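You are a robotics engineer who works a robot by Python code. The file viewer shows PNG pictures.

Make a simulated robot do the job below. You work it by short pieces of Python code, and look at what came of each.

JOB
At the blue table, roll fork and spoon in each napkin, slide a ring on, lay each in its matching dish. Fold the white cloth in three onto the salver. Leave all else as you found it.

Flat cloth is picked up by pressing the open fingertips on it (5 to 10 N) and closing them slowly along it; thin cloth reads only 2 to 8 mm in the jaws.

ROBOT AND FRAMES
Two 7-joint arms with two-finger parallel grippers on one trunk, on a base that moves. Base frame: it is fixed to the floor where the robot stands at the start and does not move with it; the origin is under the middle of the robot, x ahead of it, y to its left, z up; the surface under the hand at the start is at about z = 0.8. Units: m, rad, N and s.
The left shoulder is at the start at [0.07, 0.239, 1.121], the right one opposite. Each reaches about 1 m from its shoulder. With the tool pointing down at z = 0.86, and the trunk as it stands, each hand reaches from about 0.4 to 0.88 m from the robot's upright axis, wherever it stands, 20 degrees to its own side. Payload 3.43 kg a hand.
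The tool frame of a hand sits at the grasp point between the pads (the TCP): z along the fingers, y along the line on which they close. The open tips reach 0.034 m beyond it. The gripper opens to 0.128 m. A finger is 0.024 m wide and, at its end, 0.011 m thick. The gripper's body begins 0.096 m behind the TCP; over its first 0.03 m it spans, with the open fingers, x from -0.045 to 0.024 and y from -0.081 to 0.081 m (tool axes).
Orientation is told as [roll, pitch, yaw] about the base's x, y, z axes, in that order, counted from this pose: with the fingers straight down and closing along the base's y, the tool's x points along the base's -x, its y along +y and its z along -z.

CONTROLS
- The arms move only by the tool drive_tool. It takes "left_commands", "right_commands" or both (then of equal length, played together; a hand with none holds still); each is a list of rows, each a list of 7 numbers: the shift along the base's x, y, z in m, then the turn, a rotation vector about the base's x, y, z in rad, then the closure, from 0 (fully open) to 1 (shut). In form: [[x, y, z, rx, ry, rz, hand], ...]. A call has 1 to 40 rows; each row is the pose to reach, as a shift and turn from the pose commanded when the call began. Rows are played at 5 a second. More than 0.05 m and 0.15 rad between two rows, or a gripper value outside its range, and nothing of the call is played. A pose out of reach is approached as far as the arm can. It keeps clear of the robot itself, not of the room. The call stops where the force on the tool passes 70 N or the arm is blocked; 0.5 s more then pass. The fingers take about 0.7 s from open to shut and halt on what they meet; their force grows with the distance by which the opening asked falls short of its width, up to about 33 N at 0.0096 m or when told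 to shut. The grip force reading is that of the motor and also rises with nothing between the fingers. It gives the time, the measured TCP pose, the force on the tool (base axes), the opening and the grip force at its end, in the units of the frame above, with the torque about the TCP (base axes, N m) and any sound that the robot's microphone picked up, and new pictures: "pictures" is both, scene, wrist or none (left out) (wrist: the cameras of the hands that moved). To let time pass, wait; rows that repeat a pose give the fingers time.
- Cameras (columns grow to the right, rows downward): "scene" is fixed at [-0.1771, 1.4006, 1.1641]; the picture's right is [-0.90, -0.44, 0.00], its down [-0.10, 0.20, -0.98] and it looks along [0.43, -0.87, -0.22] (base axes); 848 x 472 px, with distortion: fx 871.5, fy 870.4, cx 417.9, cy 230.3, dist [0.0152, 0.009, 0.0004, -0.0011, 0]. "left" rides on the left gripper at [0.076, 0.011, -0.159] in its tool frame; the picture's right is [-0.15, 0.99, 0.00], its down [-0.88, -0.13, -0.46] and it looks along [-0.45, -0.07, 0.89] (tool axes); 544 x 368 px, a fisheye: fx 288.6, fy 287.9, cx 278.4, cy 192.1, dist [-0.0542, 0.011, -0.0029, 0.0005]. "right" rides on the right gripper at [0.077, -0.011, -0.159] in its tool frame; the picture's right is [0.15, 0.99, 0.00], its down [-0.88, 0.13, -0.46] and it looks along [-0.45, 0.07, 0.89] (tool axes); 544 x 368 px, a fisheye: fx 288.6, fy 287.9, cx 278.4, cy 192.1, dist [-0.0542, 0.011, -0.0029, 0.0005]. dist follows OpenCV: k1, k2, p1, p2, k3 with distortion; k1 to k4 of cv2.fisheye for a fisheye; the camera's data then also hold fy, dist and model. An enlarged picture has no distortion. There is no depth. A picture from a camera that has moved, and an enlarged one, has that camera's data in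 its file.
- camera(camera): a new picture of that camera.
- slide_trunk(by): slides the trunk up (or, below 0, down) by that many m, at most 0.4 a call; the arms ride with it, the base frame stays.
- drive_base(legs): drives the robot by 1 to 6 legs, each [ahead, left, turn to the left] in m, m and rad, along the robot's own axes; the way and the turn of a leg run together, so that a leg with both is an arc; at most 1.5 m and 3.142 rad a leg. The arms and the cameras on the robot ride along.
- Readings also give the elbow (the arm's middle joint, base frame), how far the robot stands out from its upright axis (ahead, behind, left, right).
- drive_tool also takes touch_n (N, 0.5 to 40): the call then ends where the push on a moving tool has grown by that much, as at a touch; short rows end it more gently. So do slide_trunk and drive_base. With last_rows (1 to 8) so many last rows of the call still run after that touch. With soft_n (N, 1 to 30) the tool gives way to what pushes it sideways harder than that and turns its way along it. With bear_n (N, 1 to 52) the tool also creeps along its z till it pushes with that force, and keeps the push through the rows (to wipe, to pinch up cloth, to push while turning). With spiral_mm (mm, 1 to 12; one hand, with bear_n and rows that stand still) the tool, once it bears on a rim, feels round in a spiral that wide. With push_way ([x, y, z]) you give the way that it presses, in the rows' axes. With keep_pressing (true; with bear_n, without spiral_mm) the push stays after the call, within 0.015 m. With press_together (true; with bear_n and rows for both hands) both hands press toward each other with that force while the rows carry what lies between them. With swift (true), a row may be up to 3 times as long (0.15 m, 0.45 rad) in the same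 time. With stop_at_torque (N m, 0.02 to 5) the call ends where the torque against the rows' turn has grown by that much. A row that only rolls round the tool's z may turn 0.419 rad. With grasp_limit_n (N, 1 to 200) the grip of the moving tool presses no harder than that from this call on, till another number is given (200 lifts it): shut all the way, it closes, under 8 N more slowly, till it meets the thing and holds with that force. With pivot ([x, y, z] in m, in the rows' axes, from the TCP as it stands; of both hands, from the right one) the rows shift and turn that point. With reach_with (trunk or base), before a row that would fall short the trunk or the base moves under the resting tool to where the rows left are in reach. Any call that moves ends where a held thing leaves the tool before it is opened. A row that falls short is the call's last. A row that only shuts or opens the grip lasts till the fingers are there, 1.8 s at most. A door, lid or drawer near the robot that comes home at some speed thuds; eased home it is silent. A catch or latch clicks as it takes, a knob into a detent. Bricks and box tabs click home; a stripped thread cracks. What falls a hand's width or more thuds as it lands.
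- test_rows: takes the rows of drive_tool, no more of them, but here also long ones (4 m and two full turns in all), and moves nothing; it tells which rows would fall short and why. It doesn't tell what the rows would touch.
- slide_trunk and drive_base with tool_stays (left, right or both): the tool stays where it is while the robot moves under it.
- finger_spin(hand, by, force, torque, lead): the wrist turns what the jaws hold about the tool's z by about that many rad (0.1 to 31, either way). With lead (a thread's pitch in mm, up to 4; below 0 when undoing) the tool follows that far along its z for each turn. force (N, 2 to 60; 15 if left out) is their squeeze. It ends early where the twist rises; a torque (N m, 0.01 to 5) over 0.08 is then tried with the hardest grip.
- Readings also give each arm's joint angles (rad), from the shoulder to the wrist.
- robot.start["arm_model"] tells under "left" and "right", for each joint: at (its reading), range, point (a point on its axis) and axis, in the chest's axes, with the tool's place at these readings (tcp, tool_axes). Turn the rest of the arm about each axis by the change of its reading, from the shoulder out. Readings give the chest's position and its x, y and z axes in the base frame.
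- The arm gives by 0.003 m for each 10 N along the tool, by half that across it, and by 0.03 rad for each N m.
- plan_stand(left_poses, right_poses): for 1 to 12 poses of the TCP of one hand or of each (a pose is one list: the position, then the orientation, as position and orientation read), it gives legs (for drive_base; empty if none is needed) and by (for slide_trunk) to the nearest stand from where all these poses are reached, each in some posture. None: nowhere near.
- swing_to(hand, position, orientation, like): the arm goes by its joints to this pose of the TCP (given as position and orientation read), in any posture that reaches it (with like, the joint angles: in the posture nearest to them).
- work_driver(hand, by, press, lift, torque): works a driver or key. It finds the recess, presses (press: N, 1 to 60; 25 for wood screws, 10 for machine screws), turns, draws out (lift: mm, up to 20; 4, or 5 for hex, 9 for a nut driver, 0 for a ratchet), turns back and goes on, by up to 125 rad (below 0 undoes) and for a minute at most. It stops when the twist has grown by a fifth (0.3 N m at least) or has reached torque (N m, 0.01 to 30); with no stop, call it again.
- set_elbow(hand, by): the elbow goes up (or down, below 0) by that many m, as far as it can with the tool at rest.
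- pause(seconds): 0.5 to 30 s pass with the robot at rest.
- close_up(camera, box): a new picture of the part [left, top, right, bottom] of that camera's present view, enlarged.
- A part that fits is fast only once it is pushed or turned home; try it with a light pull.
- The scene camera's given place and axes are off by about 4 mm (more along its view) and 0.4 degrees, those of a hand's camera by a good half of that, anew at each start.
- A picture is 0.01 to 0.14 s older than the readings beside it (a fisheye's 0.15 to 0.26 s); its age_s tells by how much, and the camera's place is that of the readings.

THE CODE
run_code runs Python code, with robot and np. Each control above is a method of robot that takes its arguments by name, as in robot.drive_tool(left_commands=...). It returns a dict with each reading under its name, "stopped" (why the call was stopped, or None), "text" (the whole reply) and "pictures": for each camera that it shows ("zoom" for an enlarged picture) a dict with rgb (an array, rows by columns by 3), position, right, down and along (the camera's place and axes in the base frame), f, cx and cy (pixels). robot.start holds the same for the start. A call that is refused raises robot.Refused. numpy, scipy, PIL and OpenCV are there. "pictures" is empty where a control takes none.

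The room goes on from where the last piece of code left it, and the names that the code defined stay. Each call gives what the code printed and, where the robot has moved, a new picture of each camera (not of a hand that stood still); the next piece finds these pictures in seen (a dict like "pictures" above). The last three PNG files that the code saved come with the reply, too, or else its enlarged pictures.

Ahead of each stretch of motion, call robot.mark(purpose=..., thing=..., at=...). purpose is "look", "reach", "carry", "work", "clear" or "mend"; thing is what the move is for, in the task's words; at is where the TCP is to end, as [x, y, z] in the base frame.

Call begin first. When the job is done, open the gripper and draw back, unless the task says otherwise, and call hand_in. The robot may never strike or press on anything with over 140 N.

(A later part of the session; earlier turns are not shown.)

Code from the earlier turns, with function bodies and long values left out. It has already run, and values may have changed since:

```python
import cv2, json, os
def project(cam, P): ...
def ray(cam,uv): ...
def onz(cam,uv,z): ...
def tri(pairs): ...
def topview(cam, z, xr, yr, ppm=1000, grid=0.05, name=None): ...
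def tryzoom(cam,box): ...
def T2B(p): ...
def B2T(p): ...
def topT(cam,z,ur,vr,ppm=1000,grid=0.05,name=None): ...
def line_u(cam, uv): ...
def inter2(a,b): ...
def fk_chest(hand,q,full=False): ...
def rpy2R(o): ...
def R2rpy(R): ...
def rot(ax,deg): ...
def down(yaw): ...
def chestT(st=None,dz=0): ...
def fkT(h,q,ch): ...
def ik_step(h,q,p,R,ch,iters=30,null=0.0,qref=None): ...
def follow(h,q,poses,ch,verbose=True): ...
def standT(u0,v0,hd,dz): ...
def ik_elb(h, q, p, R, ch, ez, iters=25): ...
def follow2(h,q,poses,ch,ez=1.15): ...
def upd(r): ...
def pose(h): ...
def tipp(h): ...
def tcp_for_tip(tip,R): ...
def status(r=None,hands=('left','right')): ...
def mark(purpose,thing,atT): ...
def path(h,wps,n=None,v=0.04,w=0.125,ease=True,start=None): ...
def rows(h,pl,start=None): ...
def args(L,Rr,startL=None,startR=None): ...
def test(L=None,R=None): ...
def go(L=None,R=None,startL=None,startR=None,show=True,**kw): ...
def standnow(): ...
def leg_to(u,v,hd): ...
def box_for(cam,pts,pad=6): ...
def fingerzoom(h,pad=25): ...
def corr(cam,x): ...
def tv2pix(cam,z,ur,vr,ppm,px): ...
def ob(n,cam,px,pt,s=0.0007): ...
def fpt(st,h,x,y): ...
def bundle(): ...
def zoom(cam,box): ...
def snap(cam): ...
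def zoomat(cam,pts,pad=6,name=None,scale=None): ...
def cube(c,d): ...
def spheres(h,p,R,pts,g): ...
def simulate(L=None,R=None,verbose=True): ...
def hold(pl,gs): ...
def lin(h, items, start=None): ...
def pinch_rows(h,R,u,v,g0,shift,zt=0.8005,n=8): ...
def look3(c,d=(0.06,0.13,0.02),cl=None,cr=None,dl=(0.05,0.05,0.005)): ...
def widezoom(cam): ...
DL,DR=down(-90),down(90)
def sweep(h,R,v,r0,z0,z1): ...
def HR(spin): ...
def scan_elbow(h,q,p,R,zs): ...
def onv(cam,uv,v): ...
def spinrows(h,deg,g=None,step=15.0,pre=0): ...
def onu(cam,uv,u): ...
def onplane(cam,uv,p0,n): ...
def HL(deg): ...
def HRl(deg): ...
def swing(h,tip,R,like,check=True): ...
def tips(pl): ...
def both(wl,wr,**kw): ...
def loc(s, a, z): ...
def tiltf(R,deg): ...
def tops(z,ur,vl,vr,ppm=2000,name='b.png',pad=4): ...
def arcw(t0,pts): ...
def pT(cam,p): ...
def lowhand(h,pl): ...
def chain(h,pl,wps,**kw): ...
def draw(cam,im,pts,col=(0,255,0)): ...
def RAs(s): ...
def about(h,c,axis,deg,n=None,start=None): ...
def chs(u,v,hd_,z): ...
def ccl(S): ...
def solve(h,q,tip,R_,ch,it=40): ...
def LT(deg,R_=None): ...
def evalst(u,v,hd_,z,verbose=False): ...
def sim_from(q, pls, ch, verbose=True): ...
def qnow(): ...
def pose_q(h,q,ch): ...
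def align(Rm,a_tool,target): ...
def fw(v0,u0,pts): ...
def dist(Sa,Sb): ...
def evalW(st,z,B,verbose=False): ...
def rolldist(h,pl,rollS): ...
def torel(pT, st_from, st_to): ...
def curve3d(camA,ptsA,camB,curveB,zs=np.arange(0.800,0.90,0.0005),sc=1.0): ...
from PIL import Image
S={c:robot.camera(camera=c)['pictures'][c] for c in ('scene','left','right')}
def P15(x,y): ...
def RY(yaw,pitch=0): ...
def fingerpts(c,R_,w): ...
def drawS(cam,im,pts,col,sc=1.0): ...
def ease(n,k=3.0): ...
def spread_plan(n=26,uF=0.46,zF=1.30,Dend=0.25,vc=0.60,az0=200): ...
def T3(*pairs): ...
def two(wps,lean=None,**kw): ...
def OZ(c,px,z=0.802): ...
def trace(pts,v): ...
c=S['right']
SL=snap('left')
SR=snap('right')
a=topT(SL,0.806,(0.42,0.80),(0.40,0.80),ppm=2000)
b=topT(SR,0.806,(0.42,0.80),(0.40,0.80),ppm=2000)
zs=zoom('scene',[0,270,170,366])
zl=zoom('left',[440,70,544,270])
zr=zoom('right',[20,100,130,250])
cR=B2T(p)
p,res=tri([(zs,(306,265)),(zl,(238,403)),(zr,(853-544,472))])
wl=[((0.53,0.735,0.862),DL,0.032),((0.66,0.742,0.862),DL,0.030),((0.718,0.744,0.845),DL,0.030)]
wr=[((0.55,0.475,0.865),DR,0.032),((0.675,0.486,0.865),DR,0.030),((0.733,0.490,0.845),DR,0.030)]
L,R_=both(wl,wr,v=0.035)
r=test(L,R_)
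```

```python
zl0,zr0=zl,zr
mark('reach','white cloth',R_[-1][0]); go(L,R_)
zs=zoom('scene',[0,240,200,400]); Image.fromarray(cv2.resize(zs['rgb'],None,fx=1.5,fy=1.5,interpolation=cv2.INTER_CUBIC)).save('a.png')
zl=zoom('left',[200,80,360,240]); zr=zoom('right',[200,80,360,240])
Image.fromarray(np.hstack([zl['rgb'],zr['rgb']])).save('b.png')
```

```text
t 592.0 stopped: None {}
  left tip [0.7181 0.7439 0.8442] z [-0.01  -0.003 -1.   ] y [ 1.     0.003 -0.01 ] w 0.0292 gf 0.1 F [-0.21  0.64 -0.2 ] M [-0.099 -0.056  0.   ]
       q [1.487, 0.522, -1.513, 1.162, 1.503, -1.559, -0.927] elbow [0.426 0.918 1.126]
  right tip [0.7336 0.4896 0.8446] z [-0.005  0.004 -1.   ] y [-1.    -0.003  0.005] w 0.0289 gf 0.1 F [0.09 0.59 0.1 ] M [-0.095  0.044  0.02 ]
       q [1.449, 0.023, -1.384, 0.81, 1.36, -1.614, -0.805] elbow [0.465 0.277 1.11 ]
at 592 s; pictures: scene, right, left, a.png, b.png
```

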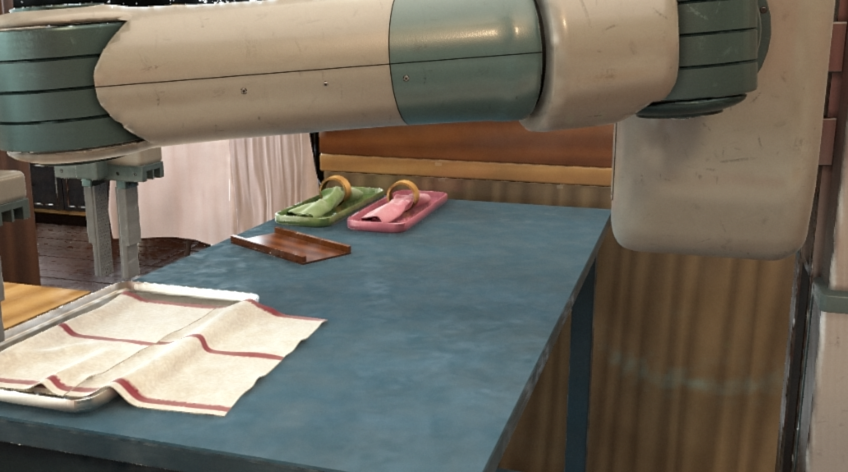

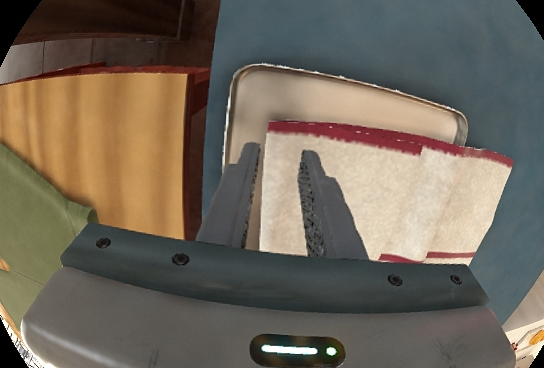

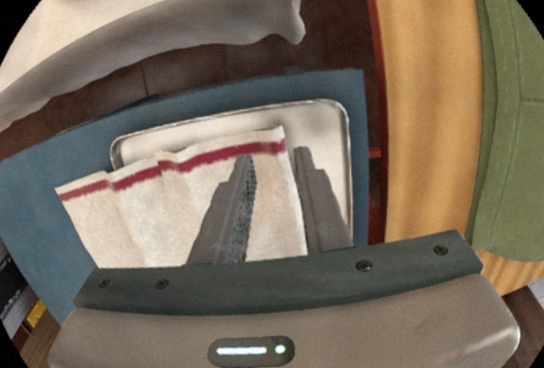

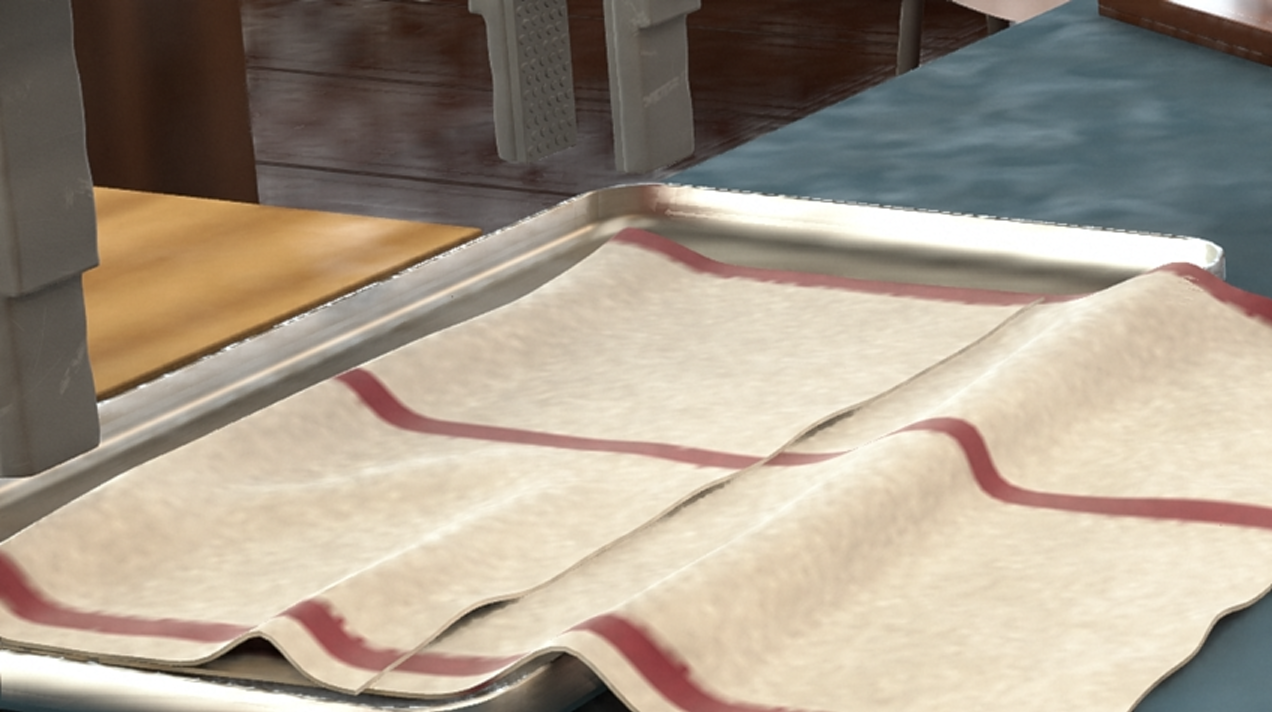

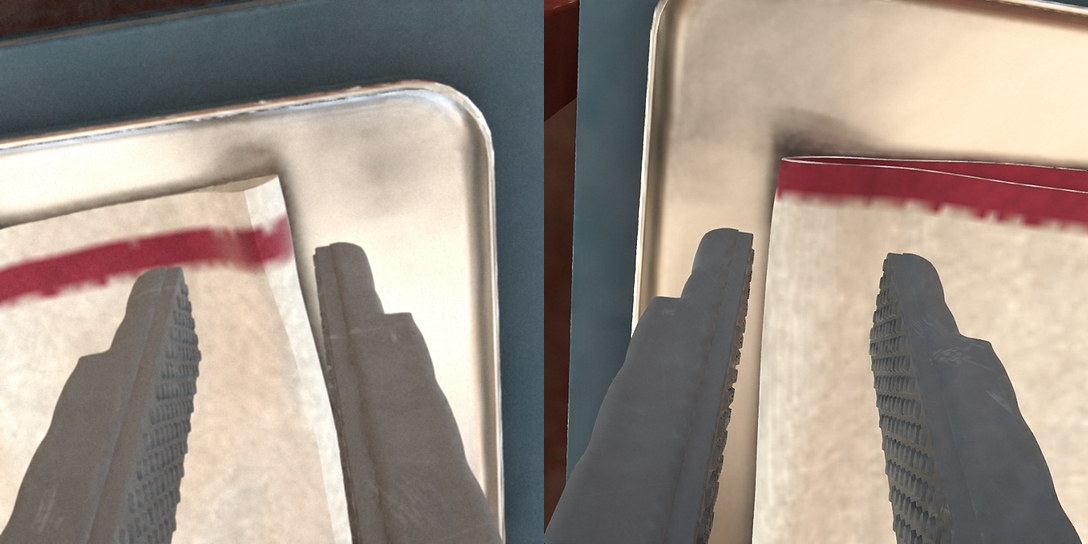

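```python
for px in ((245,192),(278,176)):
    p,res=tri([(zl0,(331,116)),(zl,px)]); print(px,B2T(p).round(4),res)
print('L outer',[OZ(zl,p,0.811) for p in ((278,176),(292,240),(305,310),(325,410))])
print('L crest',[OZ(zl,p,0.818) for p in ((245,192),(262,265),(280,330),(305,420))])
print('R outer',[OZ(zr,(p[0]-544,p[1]),0.815) for p in ((781,158),(773,220),(765,290),(760,360),(755,440))])
print('R edges',[OZ(zr,(p[0]-544,p[1]),0.808) for p in ((900,157),(1000,160),(1080,165),(900,168),(1000,182),(1080,190))])
print('rim',OZ(zr,(650-544,100),0.815),OZ(zr,(662-544,100),0.806),OZ(zl,(495,250),0.815),OZ(zl,(480,250),0.806))
```

```text
(245, 192) [0.718  0.7641 0.8175] [0.00033543251335680697, 0.00033543251335669996]
(278, 176) [0.7265 0.7638 0.8096] [0.000794512668230776, 0.0007945126682308317]
L outer [array([0.7265, 0.765 , 0.811 ]), array([0.7278, 0.7477, 0.811 ]), array([0.7288, 0.7275, 0.811 ]), array([0.7307, 0.6957, 0.811 ])]
L crest [array([0.718 , 0.7639, 0.818 ]), array([0.7195, 0.7444, 0.818 ]), array([0.7216, 0.7256, 0.818 ]), array([0.7248, 0.6971, 0.818 ])]
R outer [array([0.7455, 0.4676, 0.815 ]), array([0.7454, 0.4835, 0.815 ]), array([0.7451, 0.5028, 0.815 ]), array([0.7438, 0.5234, 0.815 ]), array([0.7421, 0.5491, 0.815 ])]
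R edges [array([0.7154, 0.4645, 0.808 ]), array([0.69  , 0.4615, 0.808 ]), array([0.6694, 0.4597, 0.808 ]), array([0.7149, 0.4673, 0.808 ]), array([0.6886, 0.467 , 0.808 ]), array([0.6675, 0.466 , 0.808 ])]
rim [0.7785 0.4585 0.815 ] [0.7768 0.4598 0.806 ] [0.7798 0.739  0.815 ] [0.7777 0.7362 0.806 ]
at 592 s; pictures: none, as the robot has not moved
```

```python
VL,VR=0.745,0.4855
uL,gL=0.7205,0.029; uR,gR=0.739,0.026
L,R_=both([((uL,VL,0.828),DL,gL,2),((uL,VL,0.8105),DL,gL,2.5)],[((uR,VR,0.828),DR,gR,2),((uR,VR,0.8095),DR,gR,2.5)])
r=test(L,R_)
if 'every row' in r['text']:
    mark('reach','white cloth',R_[-1][0]); go(L,R_)
    zl=zoom('left',[220,100,340,220]); zr=zoom('right',[220,100,340,220])
    Image.fromarray(np.hstack([zl['rgb'],zr['rgb']])).save('b.png')
```

```text
TEST 6 6 every row is in reach
t 594.0 stopped: None {}
  left tip [0.7205 0.7448 0.8104] z [ 0.003  0.    -1.   ] y [1.    0.003 0.003] w 0.0292 gf 0.1 F [ 0.04 -0.41  0.3 ] M [0.092 0.007 0.   ]
       q [1.438, 0.518, -1.517, 1.154, 1.464, -1.508, -0.932] elbow [0.424 0.917 1.108]
  right tip [0.7392 0.4857 0.8086] z [ 0.007 -0.003 -1.   ] y [-1.     0.005 -0.007] w 0.0259 gf 0.1 F [ 0.2  -0.03 -0.4 ] M [-0.015  0.033  0.03 ]
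       q [1.403, 0.012, -1.396, 0.77, 1.321, -1.562, -0.824] elbow [0.462 0.281 1.091]
at 594 s; pictures: scene, right, left, b.png
```

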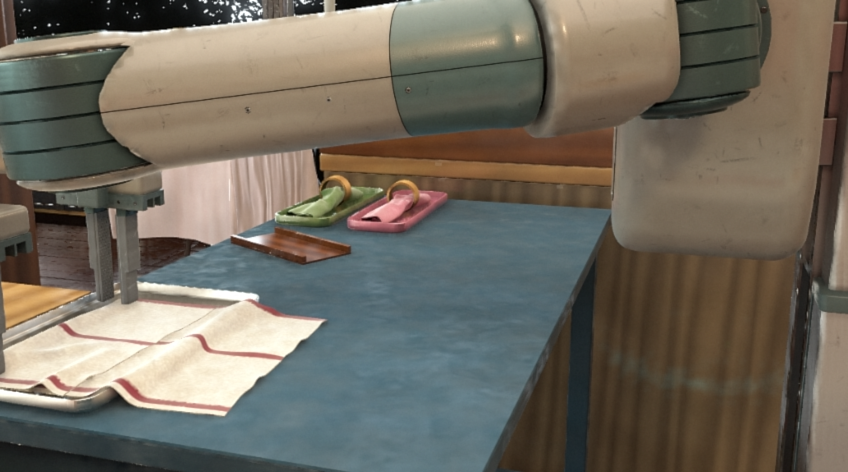

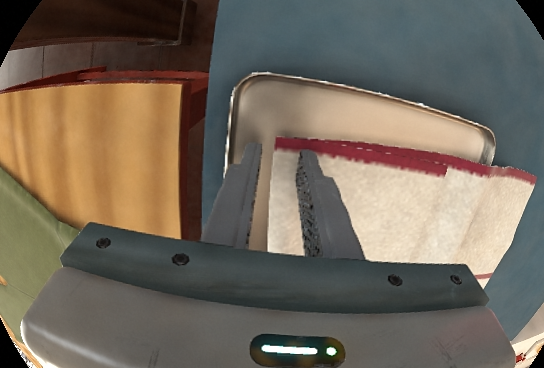

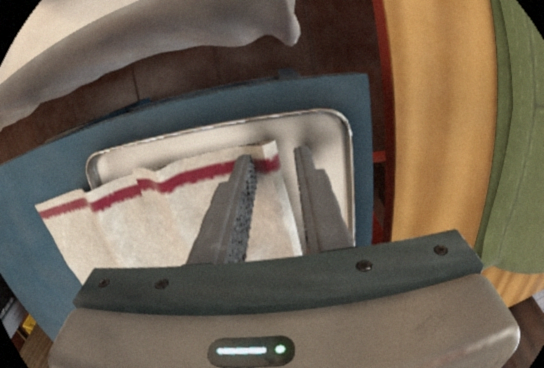

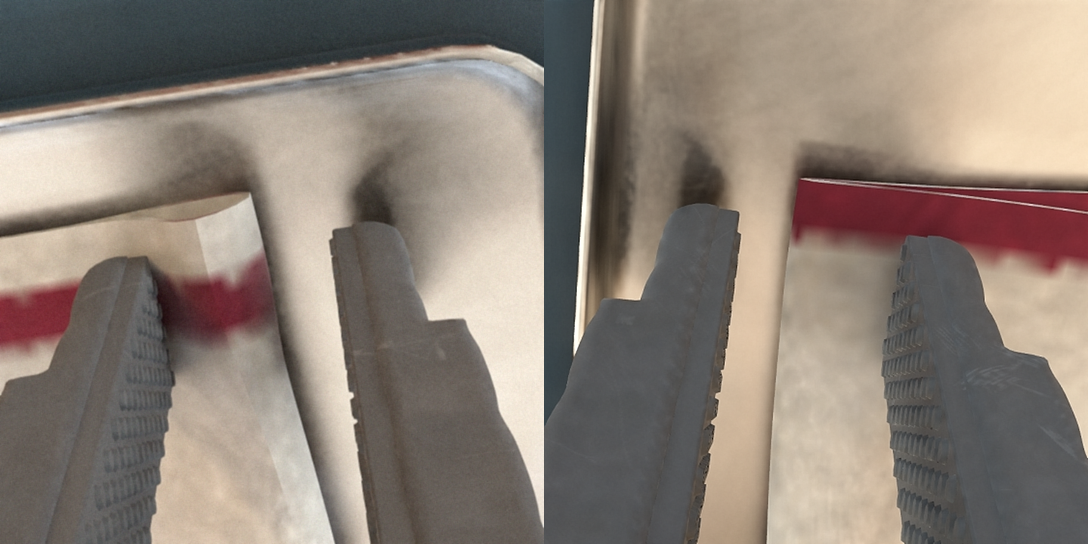

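```python
zs=zoom('scene',[70,270,170,326]); Image.fromarray(zs['rgb']).save('a.png')
print(OZ(zr,(802-544,179),0.81),OZ(zr,(802-544,179),0.815),OZ(zl,(248,192),0.81))
```

```text
[0.7442 0.4669 0.81  ] [0.7443 0.4655 0.815 ] [0.7233 0.7649 0.81  ]
at 594 s; pictures: a.png
```

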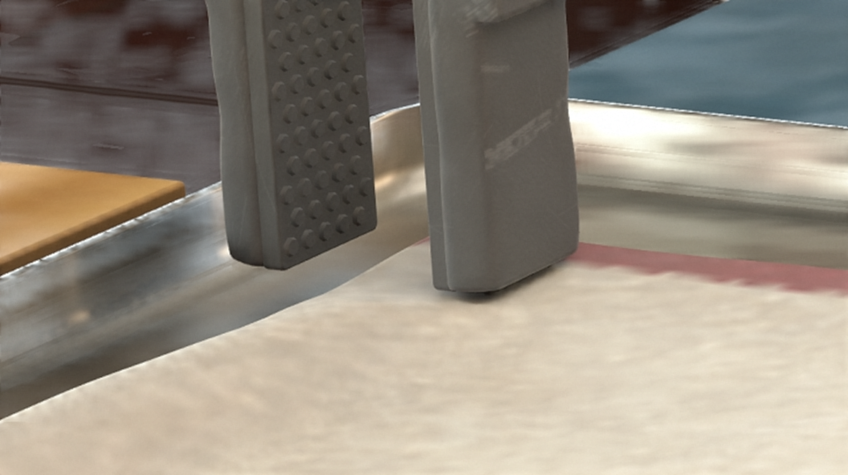

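```python
VL=0.745; pad=0.706
seq=[(0.025,0.8098),(0.021,0.8092),(0.018,0.8084),(0.015,0.8076),(0.012,0.8074),(0.009,0.8074),(0.005,0.8074),(0.0,0.8074),(0.0,0.8074),(0.0,0.8074)]
L=lin('left',[((pad+g/2+0.001,VL,z),DL,g) for g,z in seq])
mark('reach','white cloth',L[-1][0]); go(L,None,grasp_limit_n=20)
zs=zoom('scene',[0,270,170,400]); Image.fromarray(cv2.resize(zs['rgb'],None,fx=1.5,fy=1.5,interpolation=cv2.INTER_CUBIC)).save('a.png')
zl=zoom('left',[220,100,340,220]); zr=zoom('right',[200,100,360,270])
Image.fromarray(np.hstack([zl['rgb'],zr['rgb']])).save('b.png')
```

```text
t 596.1 stopped: None {}
  left tip [0.7072 0.7445 0.8081] z [ 0.004  0.003 -1.   ] y [ 1.    -0.006  0.004] w 0.0026 gf 20.1 F [0.31 0.76 2.7 ] M [-0.014 -0.099 -0.01 ]
       q [1.431, 0.546, -1.517, 1.22, 1.457, -1.51, -0.899] elbow [0.419 0.927 1.105]
at 596 s; pictures: scene, left, a.png, b.png
```

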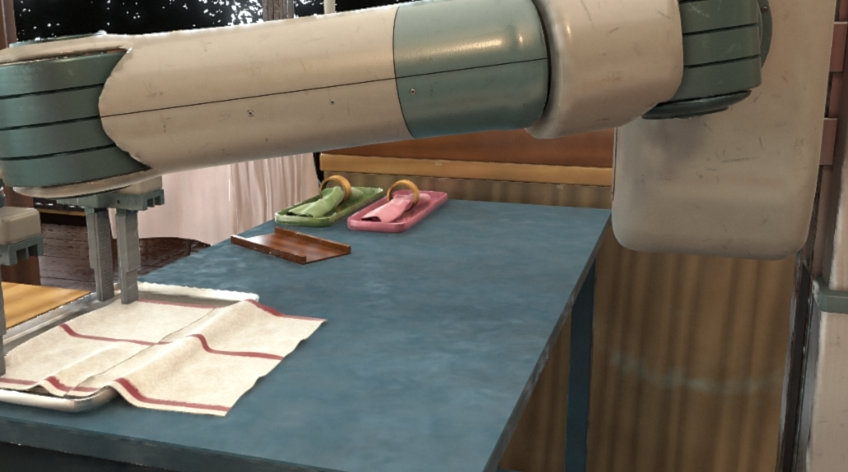

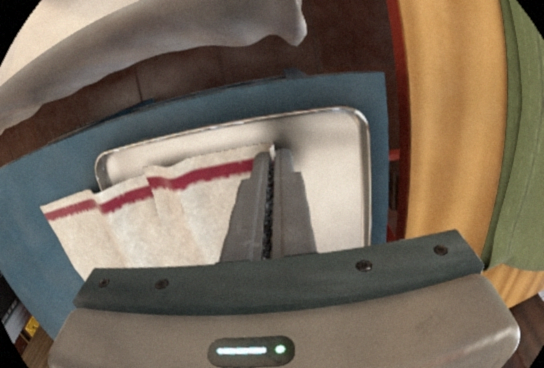

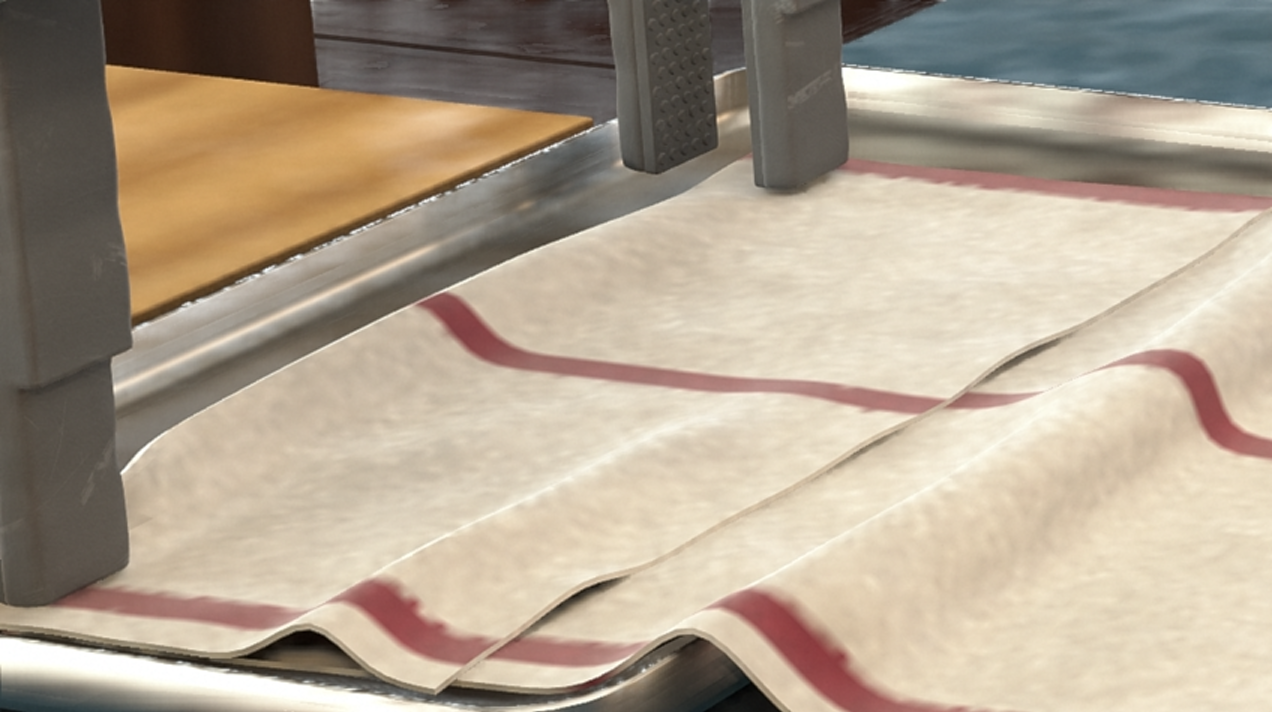

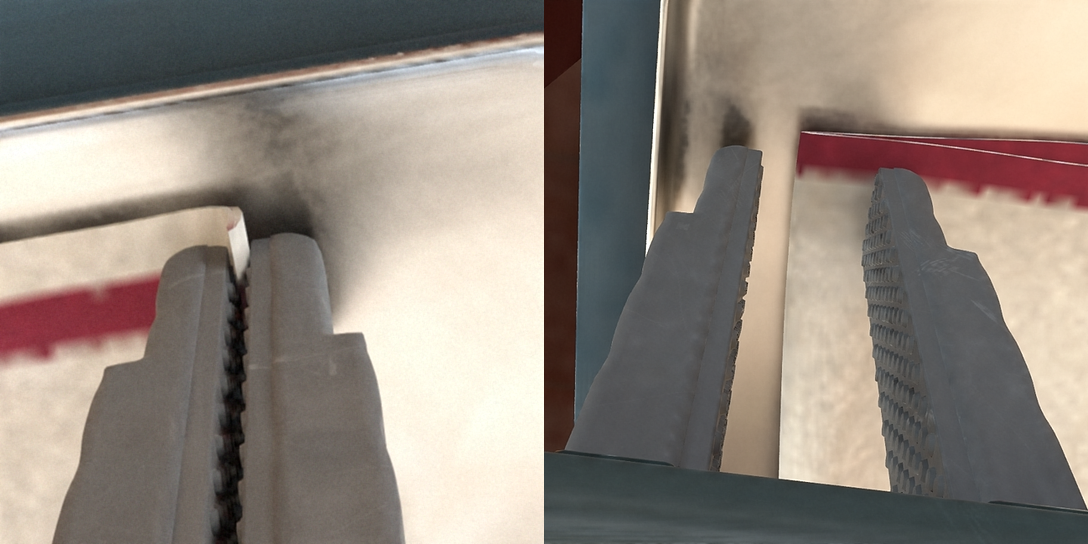

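```python
sil=[(750,158),(700,182),(672,198),(620,218),(560,238),(500,264),(425,299),(340,340)]
outer=[OZ(zr,(p[0]-544,p[1]),0.811) for p in ((800,132),(795,200),(789,270),(783,350),(780,420),(778,478))]; print(np.array(outer)[:,:2])
o=np.array(outer); 
for px in sil:
    D_=B2T(ray(zs,P15(*px))[0]); p=B2T(zs['position']); ts=np.linspace(0.9,1.3,2000); P=p+ts[:,None]*D_
    uu=np.interp(P[:,1],np.r_[o[:,1],0.61,0.70],np.r_[o[:,0]-0.001,0.729,0.72]); i=np.abs(P[:,0]-uu).argmin(); print(P[i].round(4))
```

```text
[[0.7452 0.4677]
 [0.7442 0.4841]
 [0.7433 0.5023]
 [0.7419 0.525 ]
 [0.74   0.5467]
 [0.7381 0.5662]]
[0.7438 0.473  0.8074]
[0.7427 0.4938 0.8078]
[0.7421 0.5052 0.8073]
[0.7408 0.5259 0.809 ]
[0.7387 0.5495 0.8118]
[0.7358 0.5735 0.8136]
[0.73   0.6047 0.8163]
[0.7264 0.6351 0.8177]
at 596 s; pictures: none, as the robot has not moved
```

```python
V1=0.585
R_=path('right',[((0.738,0.492,0.822),DR,0.030,1.5),((0.733,0.54,0.830),DR,0.033,1.5),((0.7295,0.581,0.823),DR,0.033,1.5),((0.7290,V1,0.8095),DR,0.033,2)])
seq=[(0.028,0.712,0.8088),(0.023,0.7125,0.808),(0.018,0.713,0.807),(0.014,0.7135,0.8064),(0.010,0.714,0.8064),(0.006,0.7145,0.8064),(0.006,0.7145,0.8064)]
R_+=lin('right',[((pd+g/2,V1,z),DR,g) for g,pd,z in seq])
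simulate(None,R_); r=test(None,R_)
if 'every row' in r['text']:
    mark('mend','white cloth',R_[-1][0]); go(None,R_)
    zs=zoom('scene',[0,270,170,400]); Image.fromarray(cv2.resize(zs['rgb'],None,fx=1.5,fy=1.5,interpolation=cv2.INTER_CUBIC)).save('a.png')
    zr=zoom('right',[200,30,360,200]); Image.fromarray(zr['rgb']).save('b.png')
```

```text
arm-arm min 0.059 at row 14, end 0.059; counter 0.566; lowest link z {'left': np.float64(0.922), 'right': np.float64(0.92)}
   left [ 1.44  0.54 -1.55  1.2   1.48 -1.49 -0.91] elbow [0.42 0.92 1.11]
   right [ 1.45 -0.24 -1.54  0.49  1.46 -1.49 -0.84] elbow [0.45 0.39 1.11]
TEST 0 15 every row is in reach
t 599.5 stopped: None {}
  right tip [0.7175 0.585  0.8066] z [-0.002 -0.002 -1.   ] y [-1.    -0.007  0.002] w 0.0056 gf 0.0 F [0.82 0.08 1.  ] M [0.003 0.09  0.01 ]
       q [1.414, -0.216, -1.408, 0.546, 1.321, -1.539, -0.824] elbow [0.445 0.377 1.099]
at 599 s; pictures: scene, right, a.png, b.png
```

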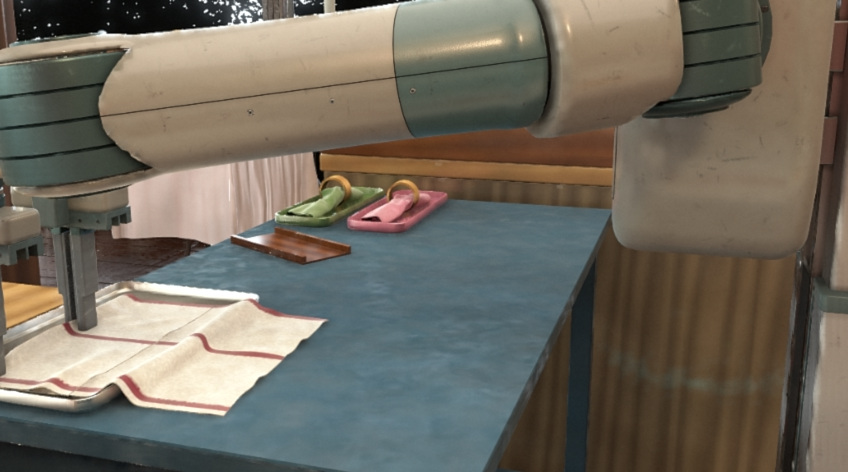

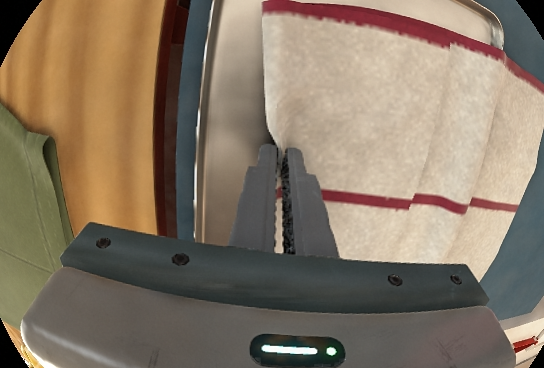

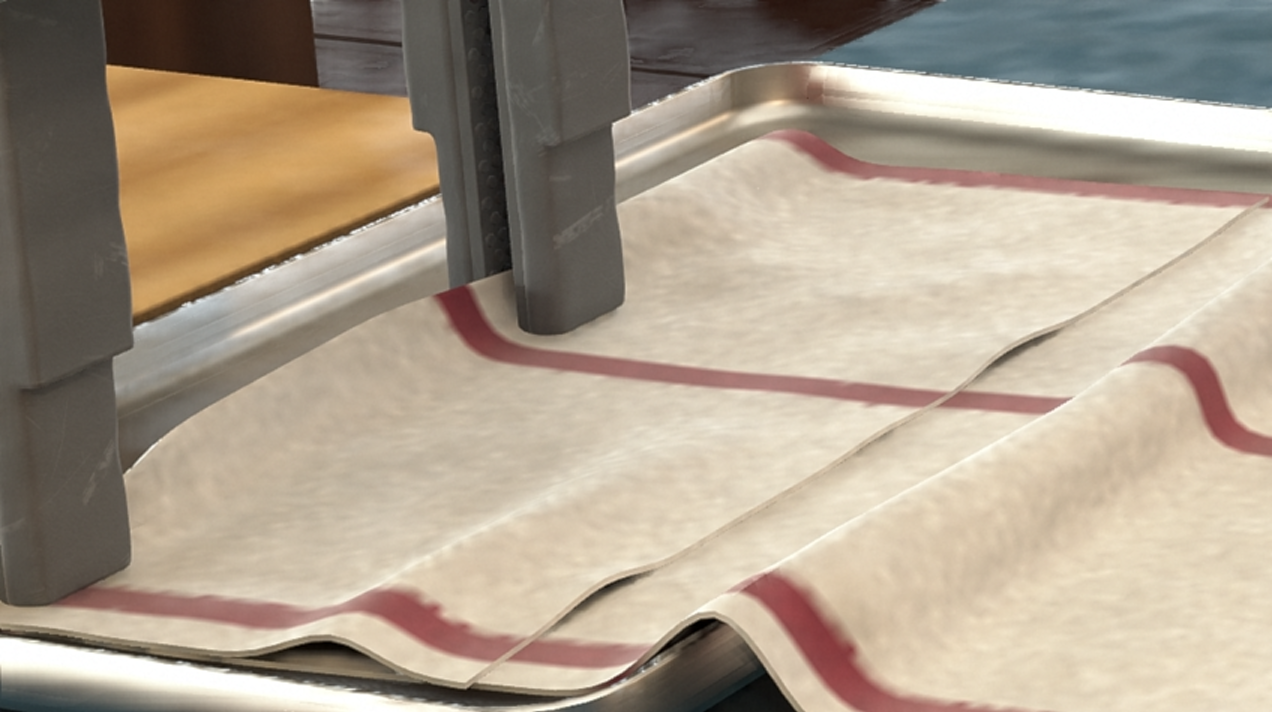

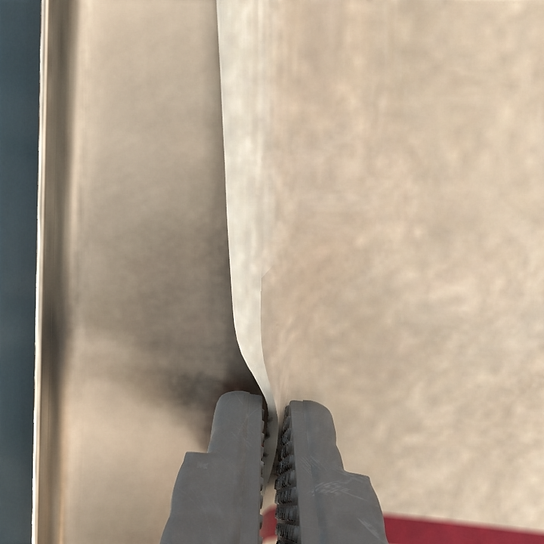

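```python
zr=zoom('right',[225,0,345,70]); Image.fromarray(cv2.resize(zr['rgb'],None,fx=1.5,fy=1.5,interpolation=cv2.INTER_CUBIC)).save('b.png')
zs2=zoom('scene',[100,275,170,315]); Image.fromarray(zs2['rgb']).save('a.png')
trace([(780,130),(800,131),(830,145),(865,162),(900,167),(1000,175)],0.467)
```

```text
[[0.7391, 0.8133], [0.7334, 0.8136], [0.7251, 0.8108], [0.7155, 0.8075], [0.7057, 0.8072], [0.6778, 0.808]] len 0.0624
at 599 s; pictures: b.png, a.png
```

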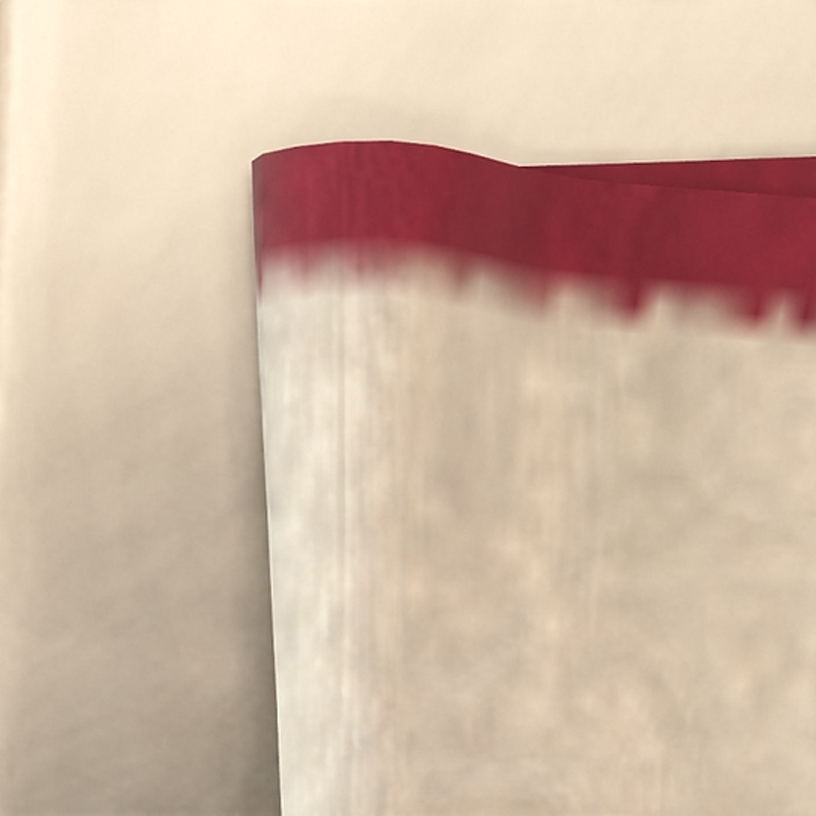

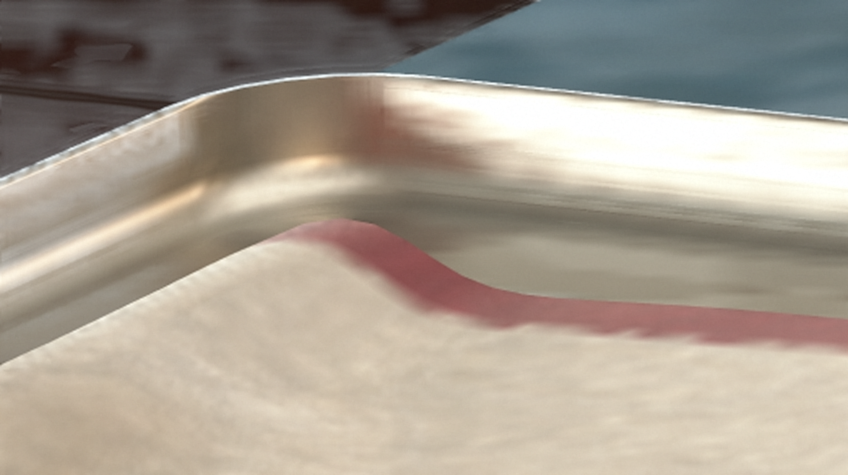

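```python
VR=0.4865
R_=lin('right',[((0.7205,0.585,0.809),DR,0.014),((0.725,0.583,0.8115),DR,0.024),((0.729,0.573,0.8125),DR,0.034),((0.730,0.550,0.8125),DR,0.037),((0.731,0.523,0.8125),DR,0.037),((0.732,0.500,0.812),DR,0.037),((0.7325,0.489,0.811),DR,0.037),((0.7325,VR,0.8095),DR,0.037)])
mark('mend','white cloth',R_[-1][0]); go(None,R_)
zs2=zoom('scene',[70,270,170,326]); Image.fromarray(zs2['rgb']).save('a.png')
zr=zoom('right',[220,100,340,220]); Image.fromarray(zr['rgb']).save('b.png')
```

```text
t 601.4 stopped: None {}
  right tip [0.7317 0.4864 0.8097] z [ 0.002  0.007 -1.   ] y [-1.     0.002 -0.002] w 0.0366 gf 0.0 F [-0.14  0.42 -0.1 ] M [-0.072 -0.01   0.02 ]
       q [1.407, 0.035, -1.417, 0.82, 1.353, -1.555, -0.796] elbow [0.462 0.272 1.093]
at 601 s; pictures: scene, right, a.png, b.png
```

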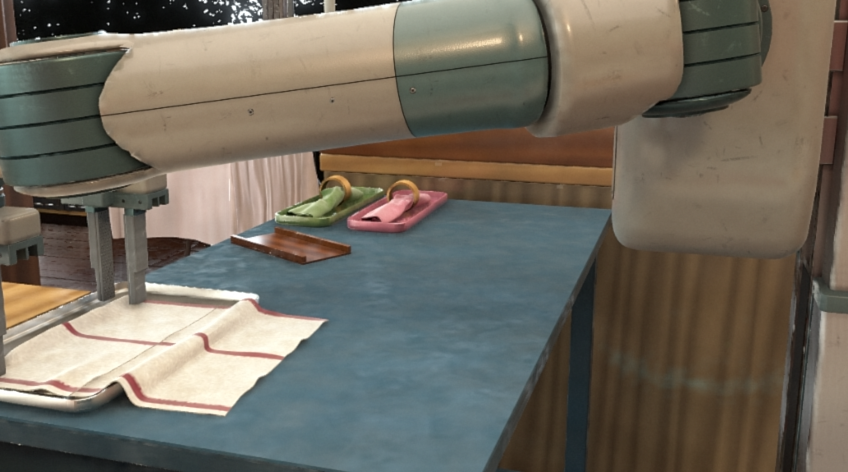

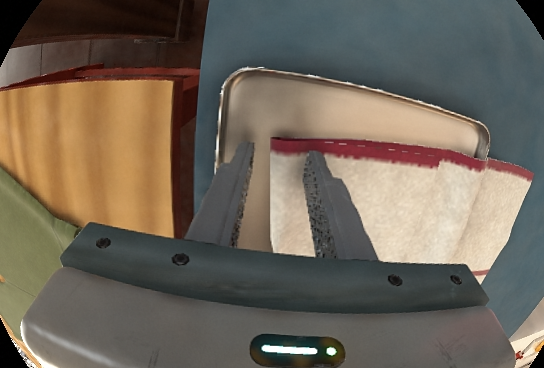

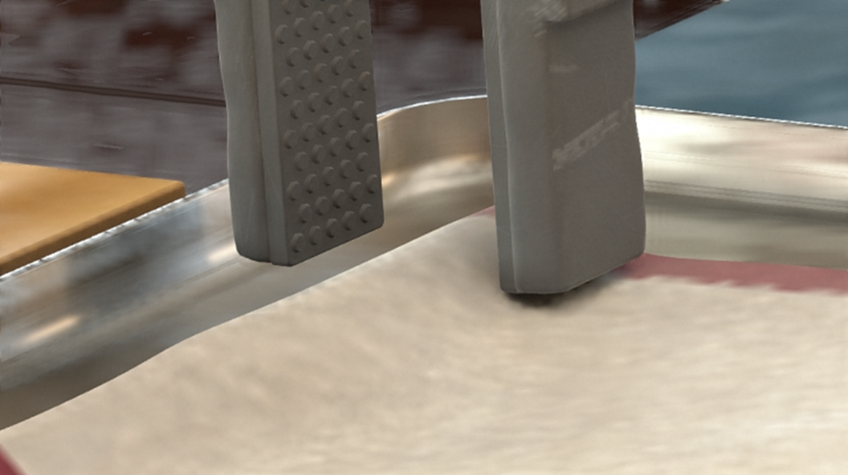

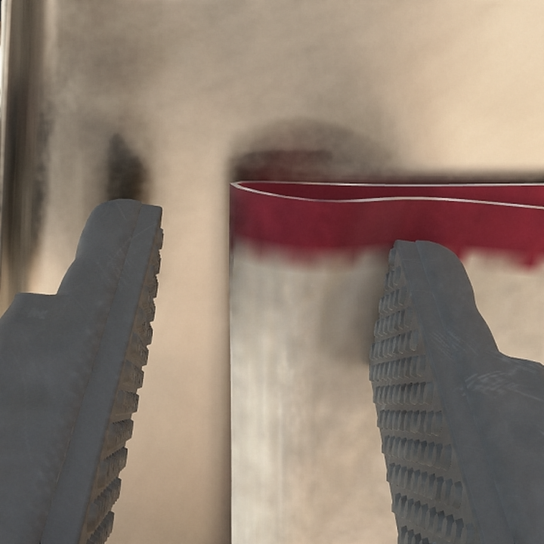

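```python
seq=[(0.031,0.714,0.8088),(0.026,0.7145,0.8082),(0.022,0.715,0.8078),(0.018,0.7155,0.8074),(0.014,0.716,0.8070),(0.010,0.7165,0.8066),(0.006,0.717,0.8064),(0.0,0.718,0.8064),(0.0,0.718,0.8064),(0.0,0.718,0.8064)]
R_=lin('right',[((pd+g/2,VR,z),DR,g) for g,pd,z in seq])
mark('reach','white cloth',R_[-1][0]); go(None,R_,grasp_limit_n=20)
zs=zoom('scene',[0,270,170,400]); Image.fromarray(cv2.resize(zs['rgb'],None,fx=1.5,fy=1.5,interpolation=cv2.INTER_CUBIC)).save('a.png')
zr=zoom('right',[240,110,330,200]); Image.fromarray(zr['rgb']).save('b.png')
```

```text
t 603.7 stopped: None {}
  right tip [0.7181 0.4862 0.8074] z [ 0.002 -0.002 -1.   ] y [-1.     0.002 -0.002] w 0.0026 gf 20.4 F [0.75 0.29 2.5 ] M [-0.038  0.016  0.02 ]
       q [1.396, 0.065, -1.419, 0.911, 1.342, -1.569, -0.737] elbow [0.462 0.259 1.088]
at 604 s; pictures: scene, right, a.png, b.png
```

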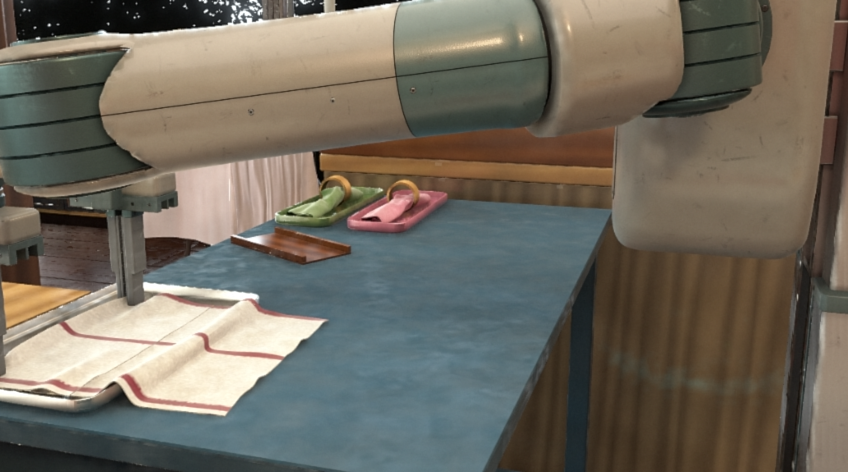

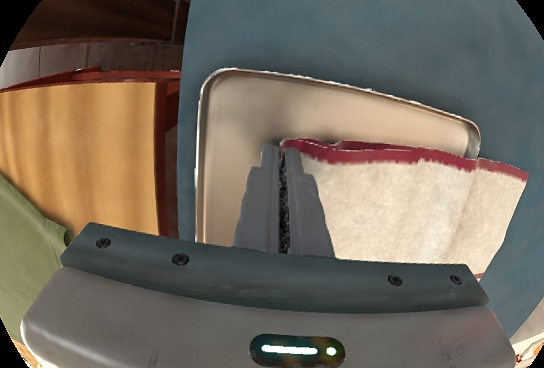

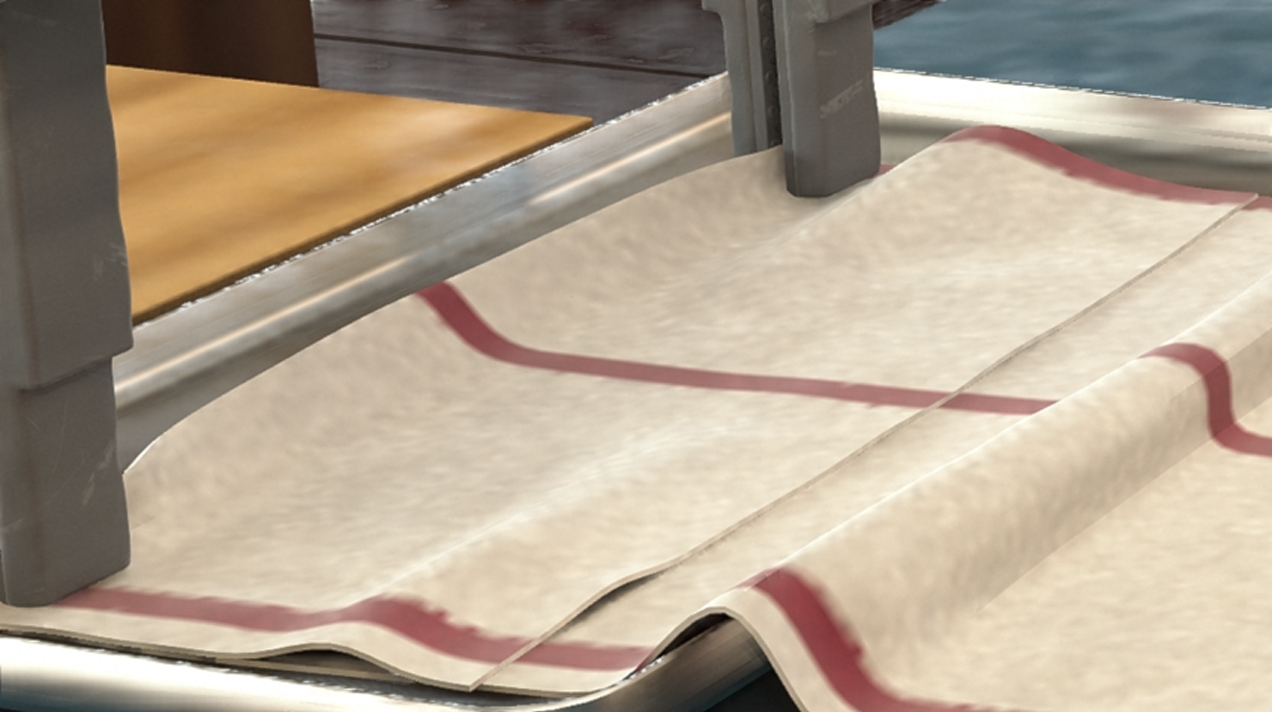

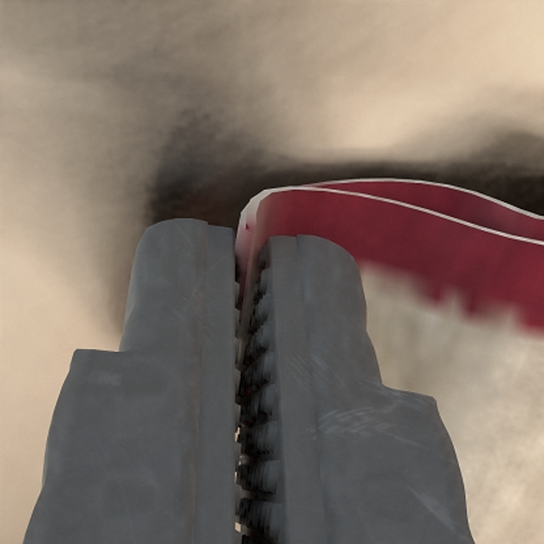

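```python
VL,VR=0.7322,0.4742
wl=[((0.712,0.742,0.83),DL,0,2),((0.728,0.735,0.89),DL,0,3),((0.738,VL,0.945),DL,0,3),((0.745,VL,0.986),DL,0,3)]
wr=[((0.721,0.4842,0.83),DR,0,2),((0.731,0.4772,0.89),DR,0,3),((0.738,VR,0.944),DR,0,3),((0.745,VR,0.984),DR,0,3)]
L,R_=both(wl,wr); print(np.linalg.norm(tips(L)-tips(R_),axis=1).round(4))
simulate(L,R_); r=test(L,R_)
if 'every row' in r['text']:
    mark('work','white cloth',R_[-1][0]); go(L,R_)
    zs=zoom('scene',[0,180,260,420]); Image.fromarray(cv2.resize(zs['rgb'],None,fx=1.5,fy=1.5,interpolation=cv2.INTER_CUBIC)).save('a.png')
    zl=zoom('left',[120,130,320,300]); zr=zoom('right',[250,110,450,290])
    Image.fromarray(np.hstack([zl['rgb'],zr['rgb']])).save('b.png')
```

```text
[0.2584 0.2582 0.2579 0.2578 0.2578 0.2578 0.2579 0.258  0.258  0.258  0.258  0.258  0.258 ]
arm-arm min 0.157 at row 0, end 0.158; counter 0.566; lowest link z {'left': np.float64(0.925), 'right': np.float64(0.925)}
   left [ 1.73  0.42 -1.63  0.95  1.69 -1.66 -1.04] elbow [0.44 0.88 1.22]
   right [ 1.7  -0.01 -1.54  0.66  1.62 -1.69 -0.89] elbow [0.46 0.29 1.21]
TEST 13 13 every row is in reach
t 607.6 stopped: None {}
  left tip [0.7445 0.7327 0.9858] z [-0.     0.002 -1.   ] y [1.    0.003 0.   ] w 0.0026 gf 20.4 F [-0.01 -0.1  -1.2 ] M [ 0.025 -0.034  0.   ]
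       q [1.662, 0.426, -1.445, 0.986, 1.545, -1.751, -1.004] elbow [0.44 0.88 1.2 ]
  right tip [0.7459 0.4745 0.9832] z [ 0.  0. -1.] y [-1.     0.002  0.   ] w 0.0026 gf 20.7 F [ 0.21  0.07 -0.7 ] M [-0.015  0.033  0.02 ]
       q [1.628, 0.0, -1.312, 0.71, 1.408, -1.777, -0.869] elbow [0.465 0.286 1.192]
at 608 s; pictures: scene, right, left, a.png, b.png
```

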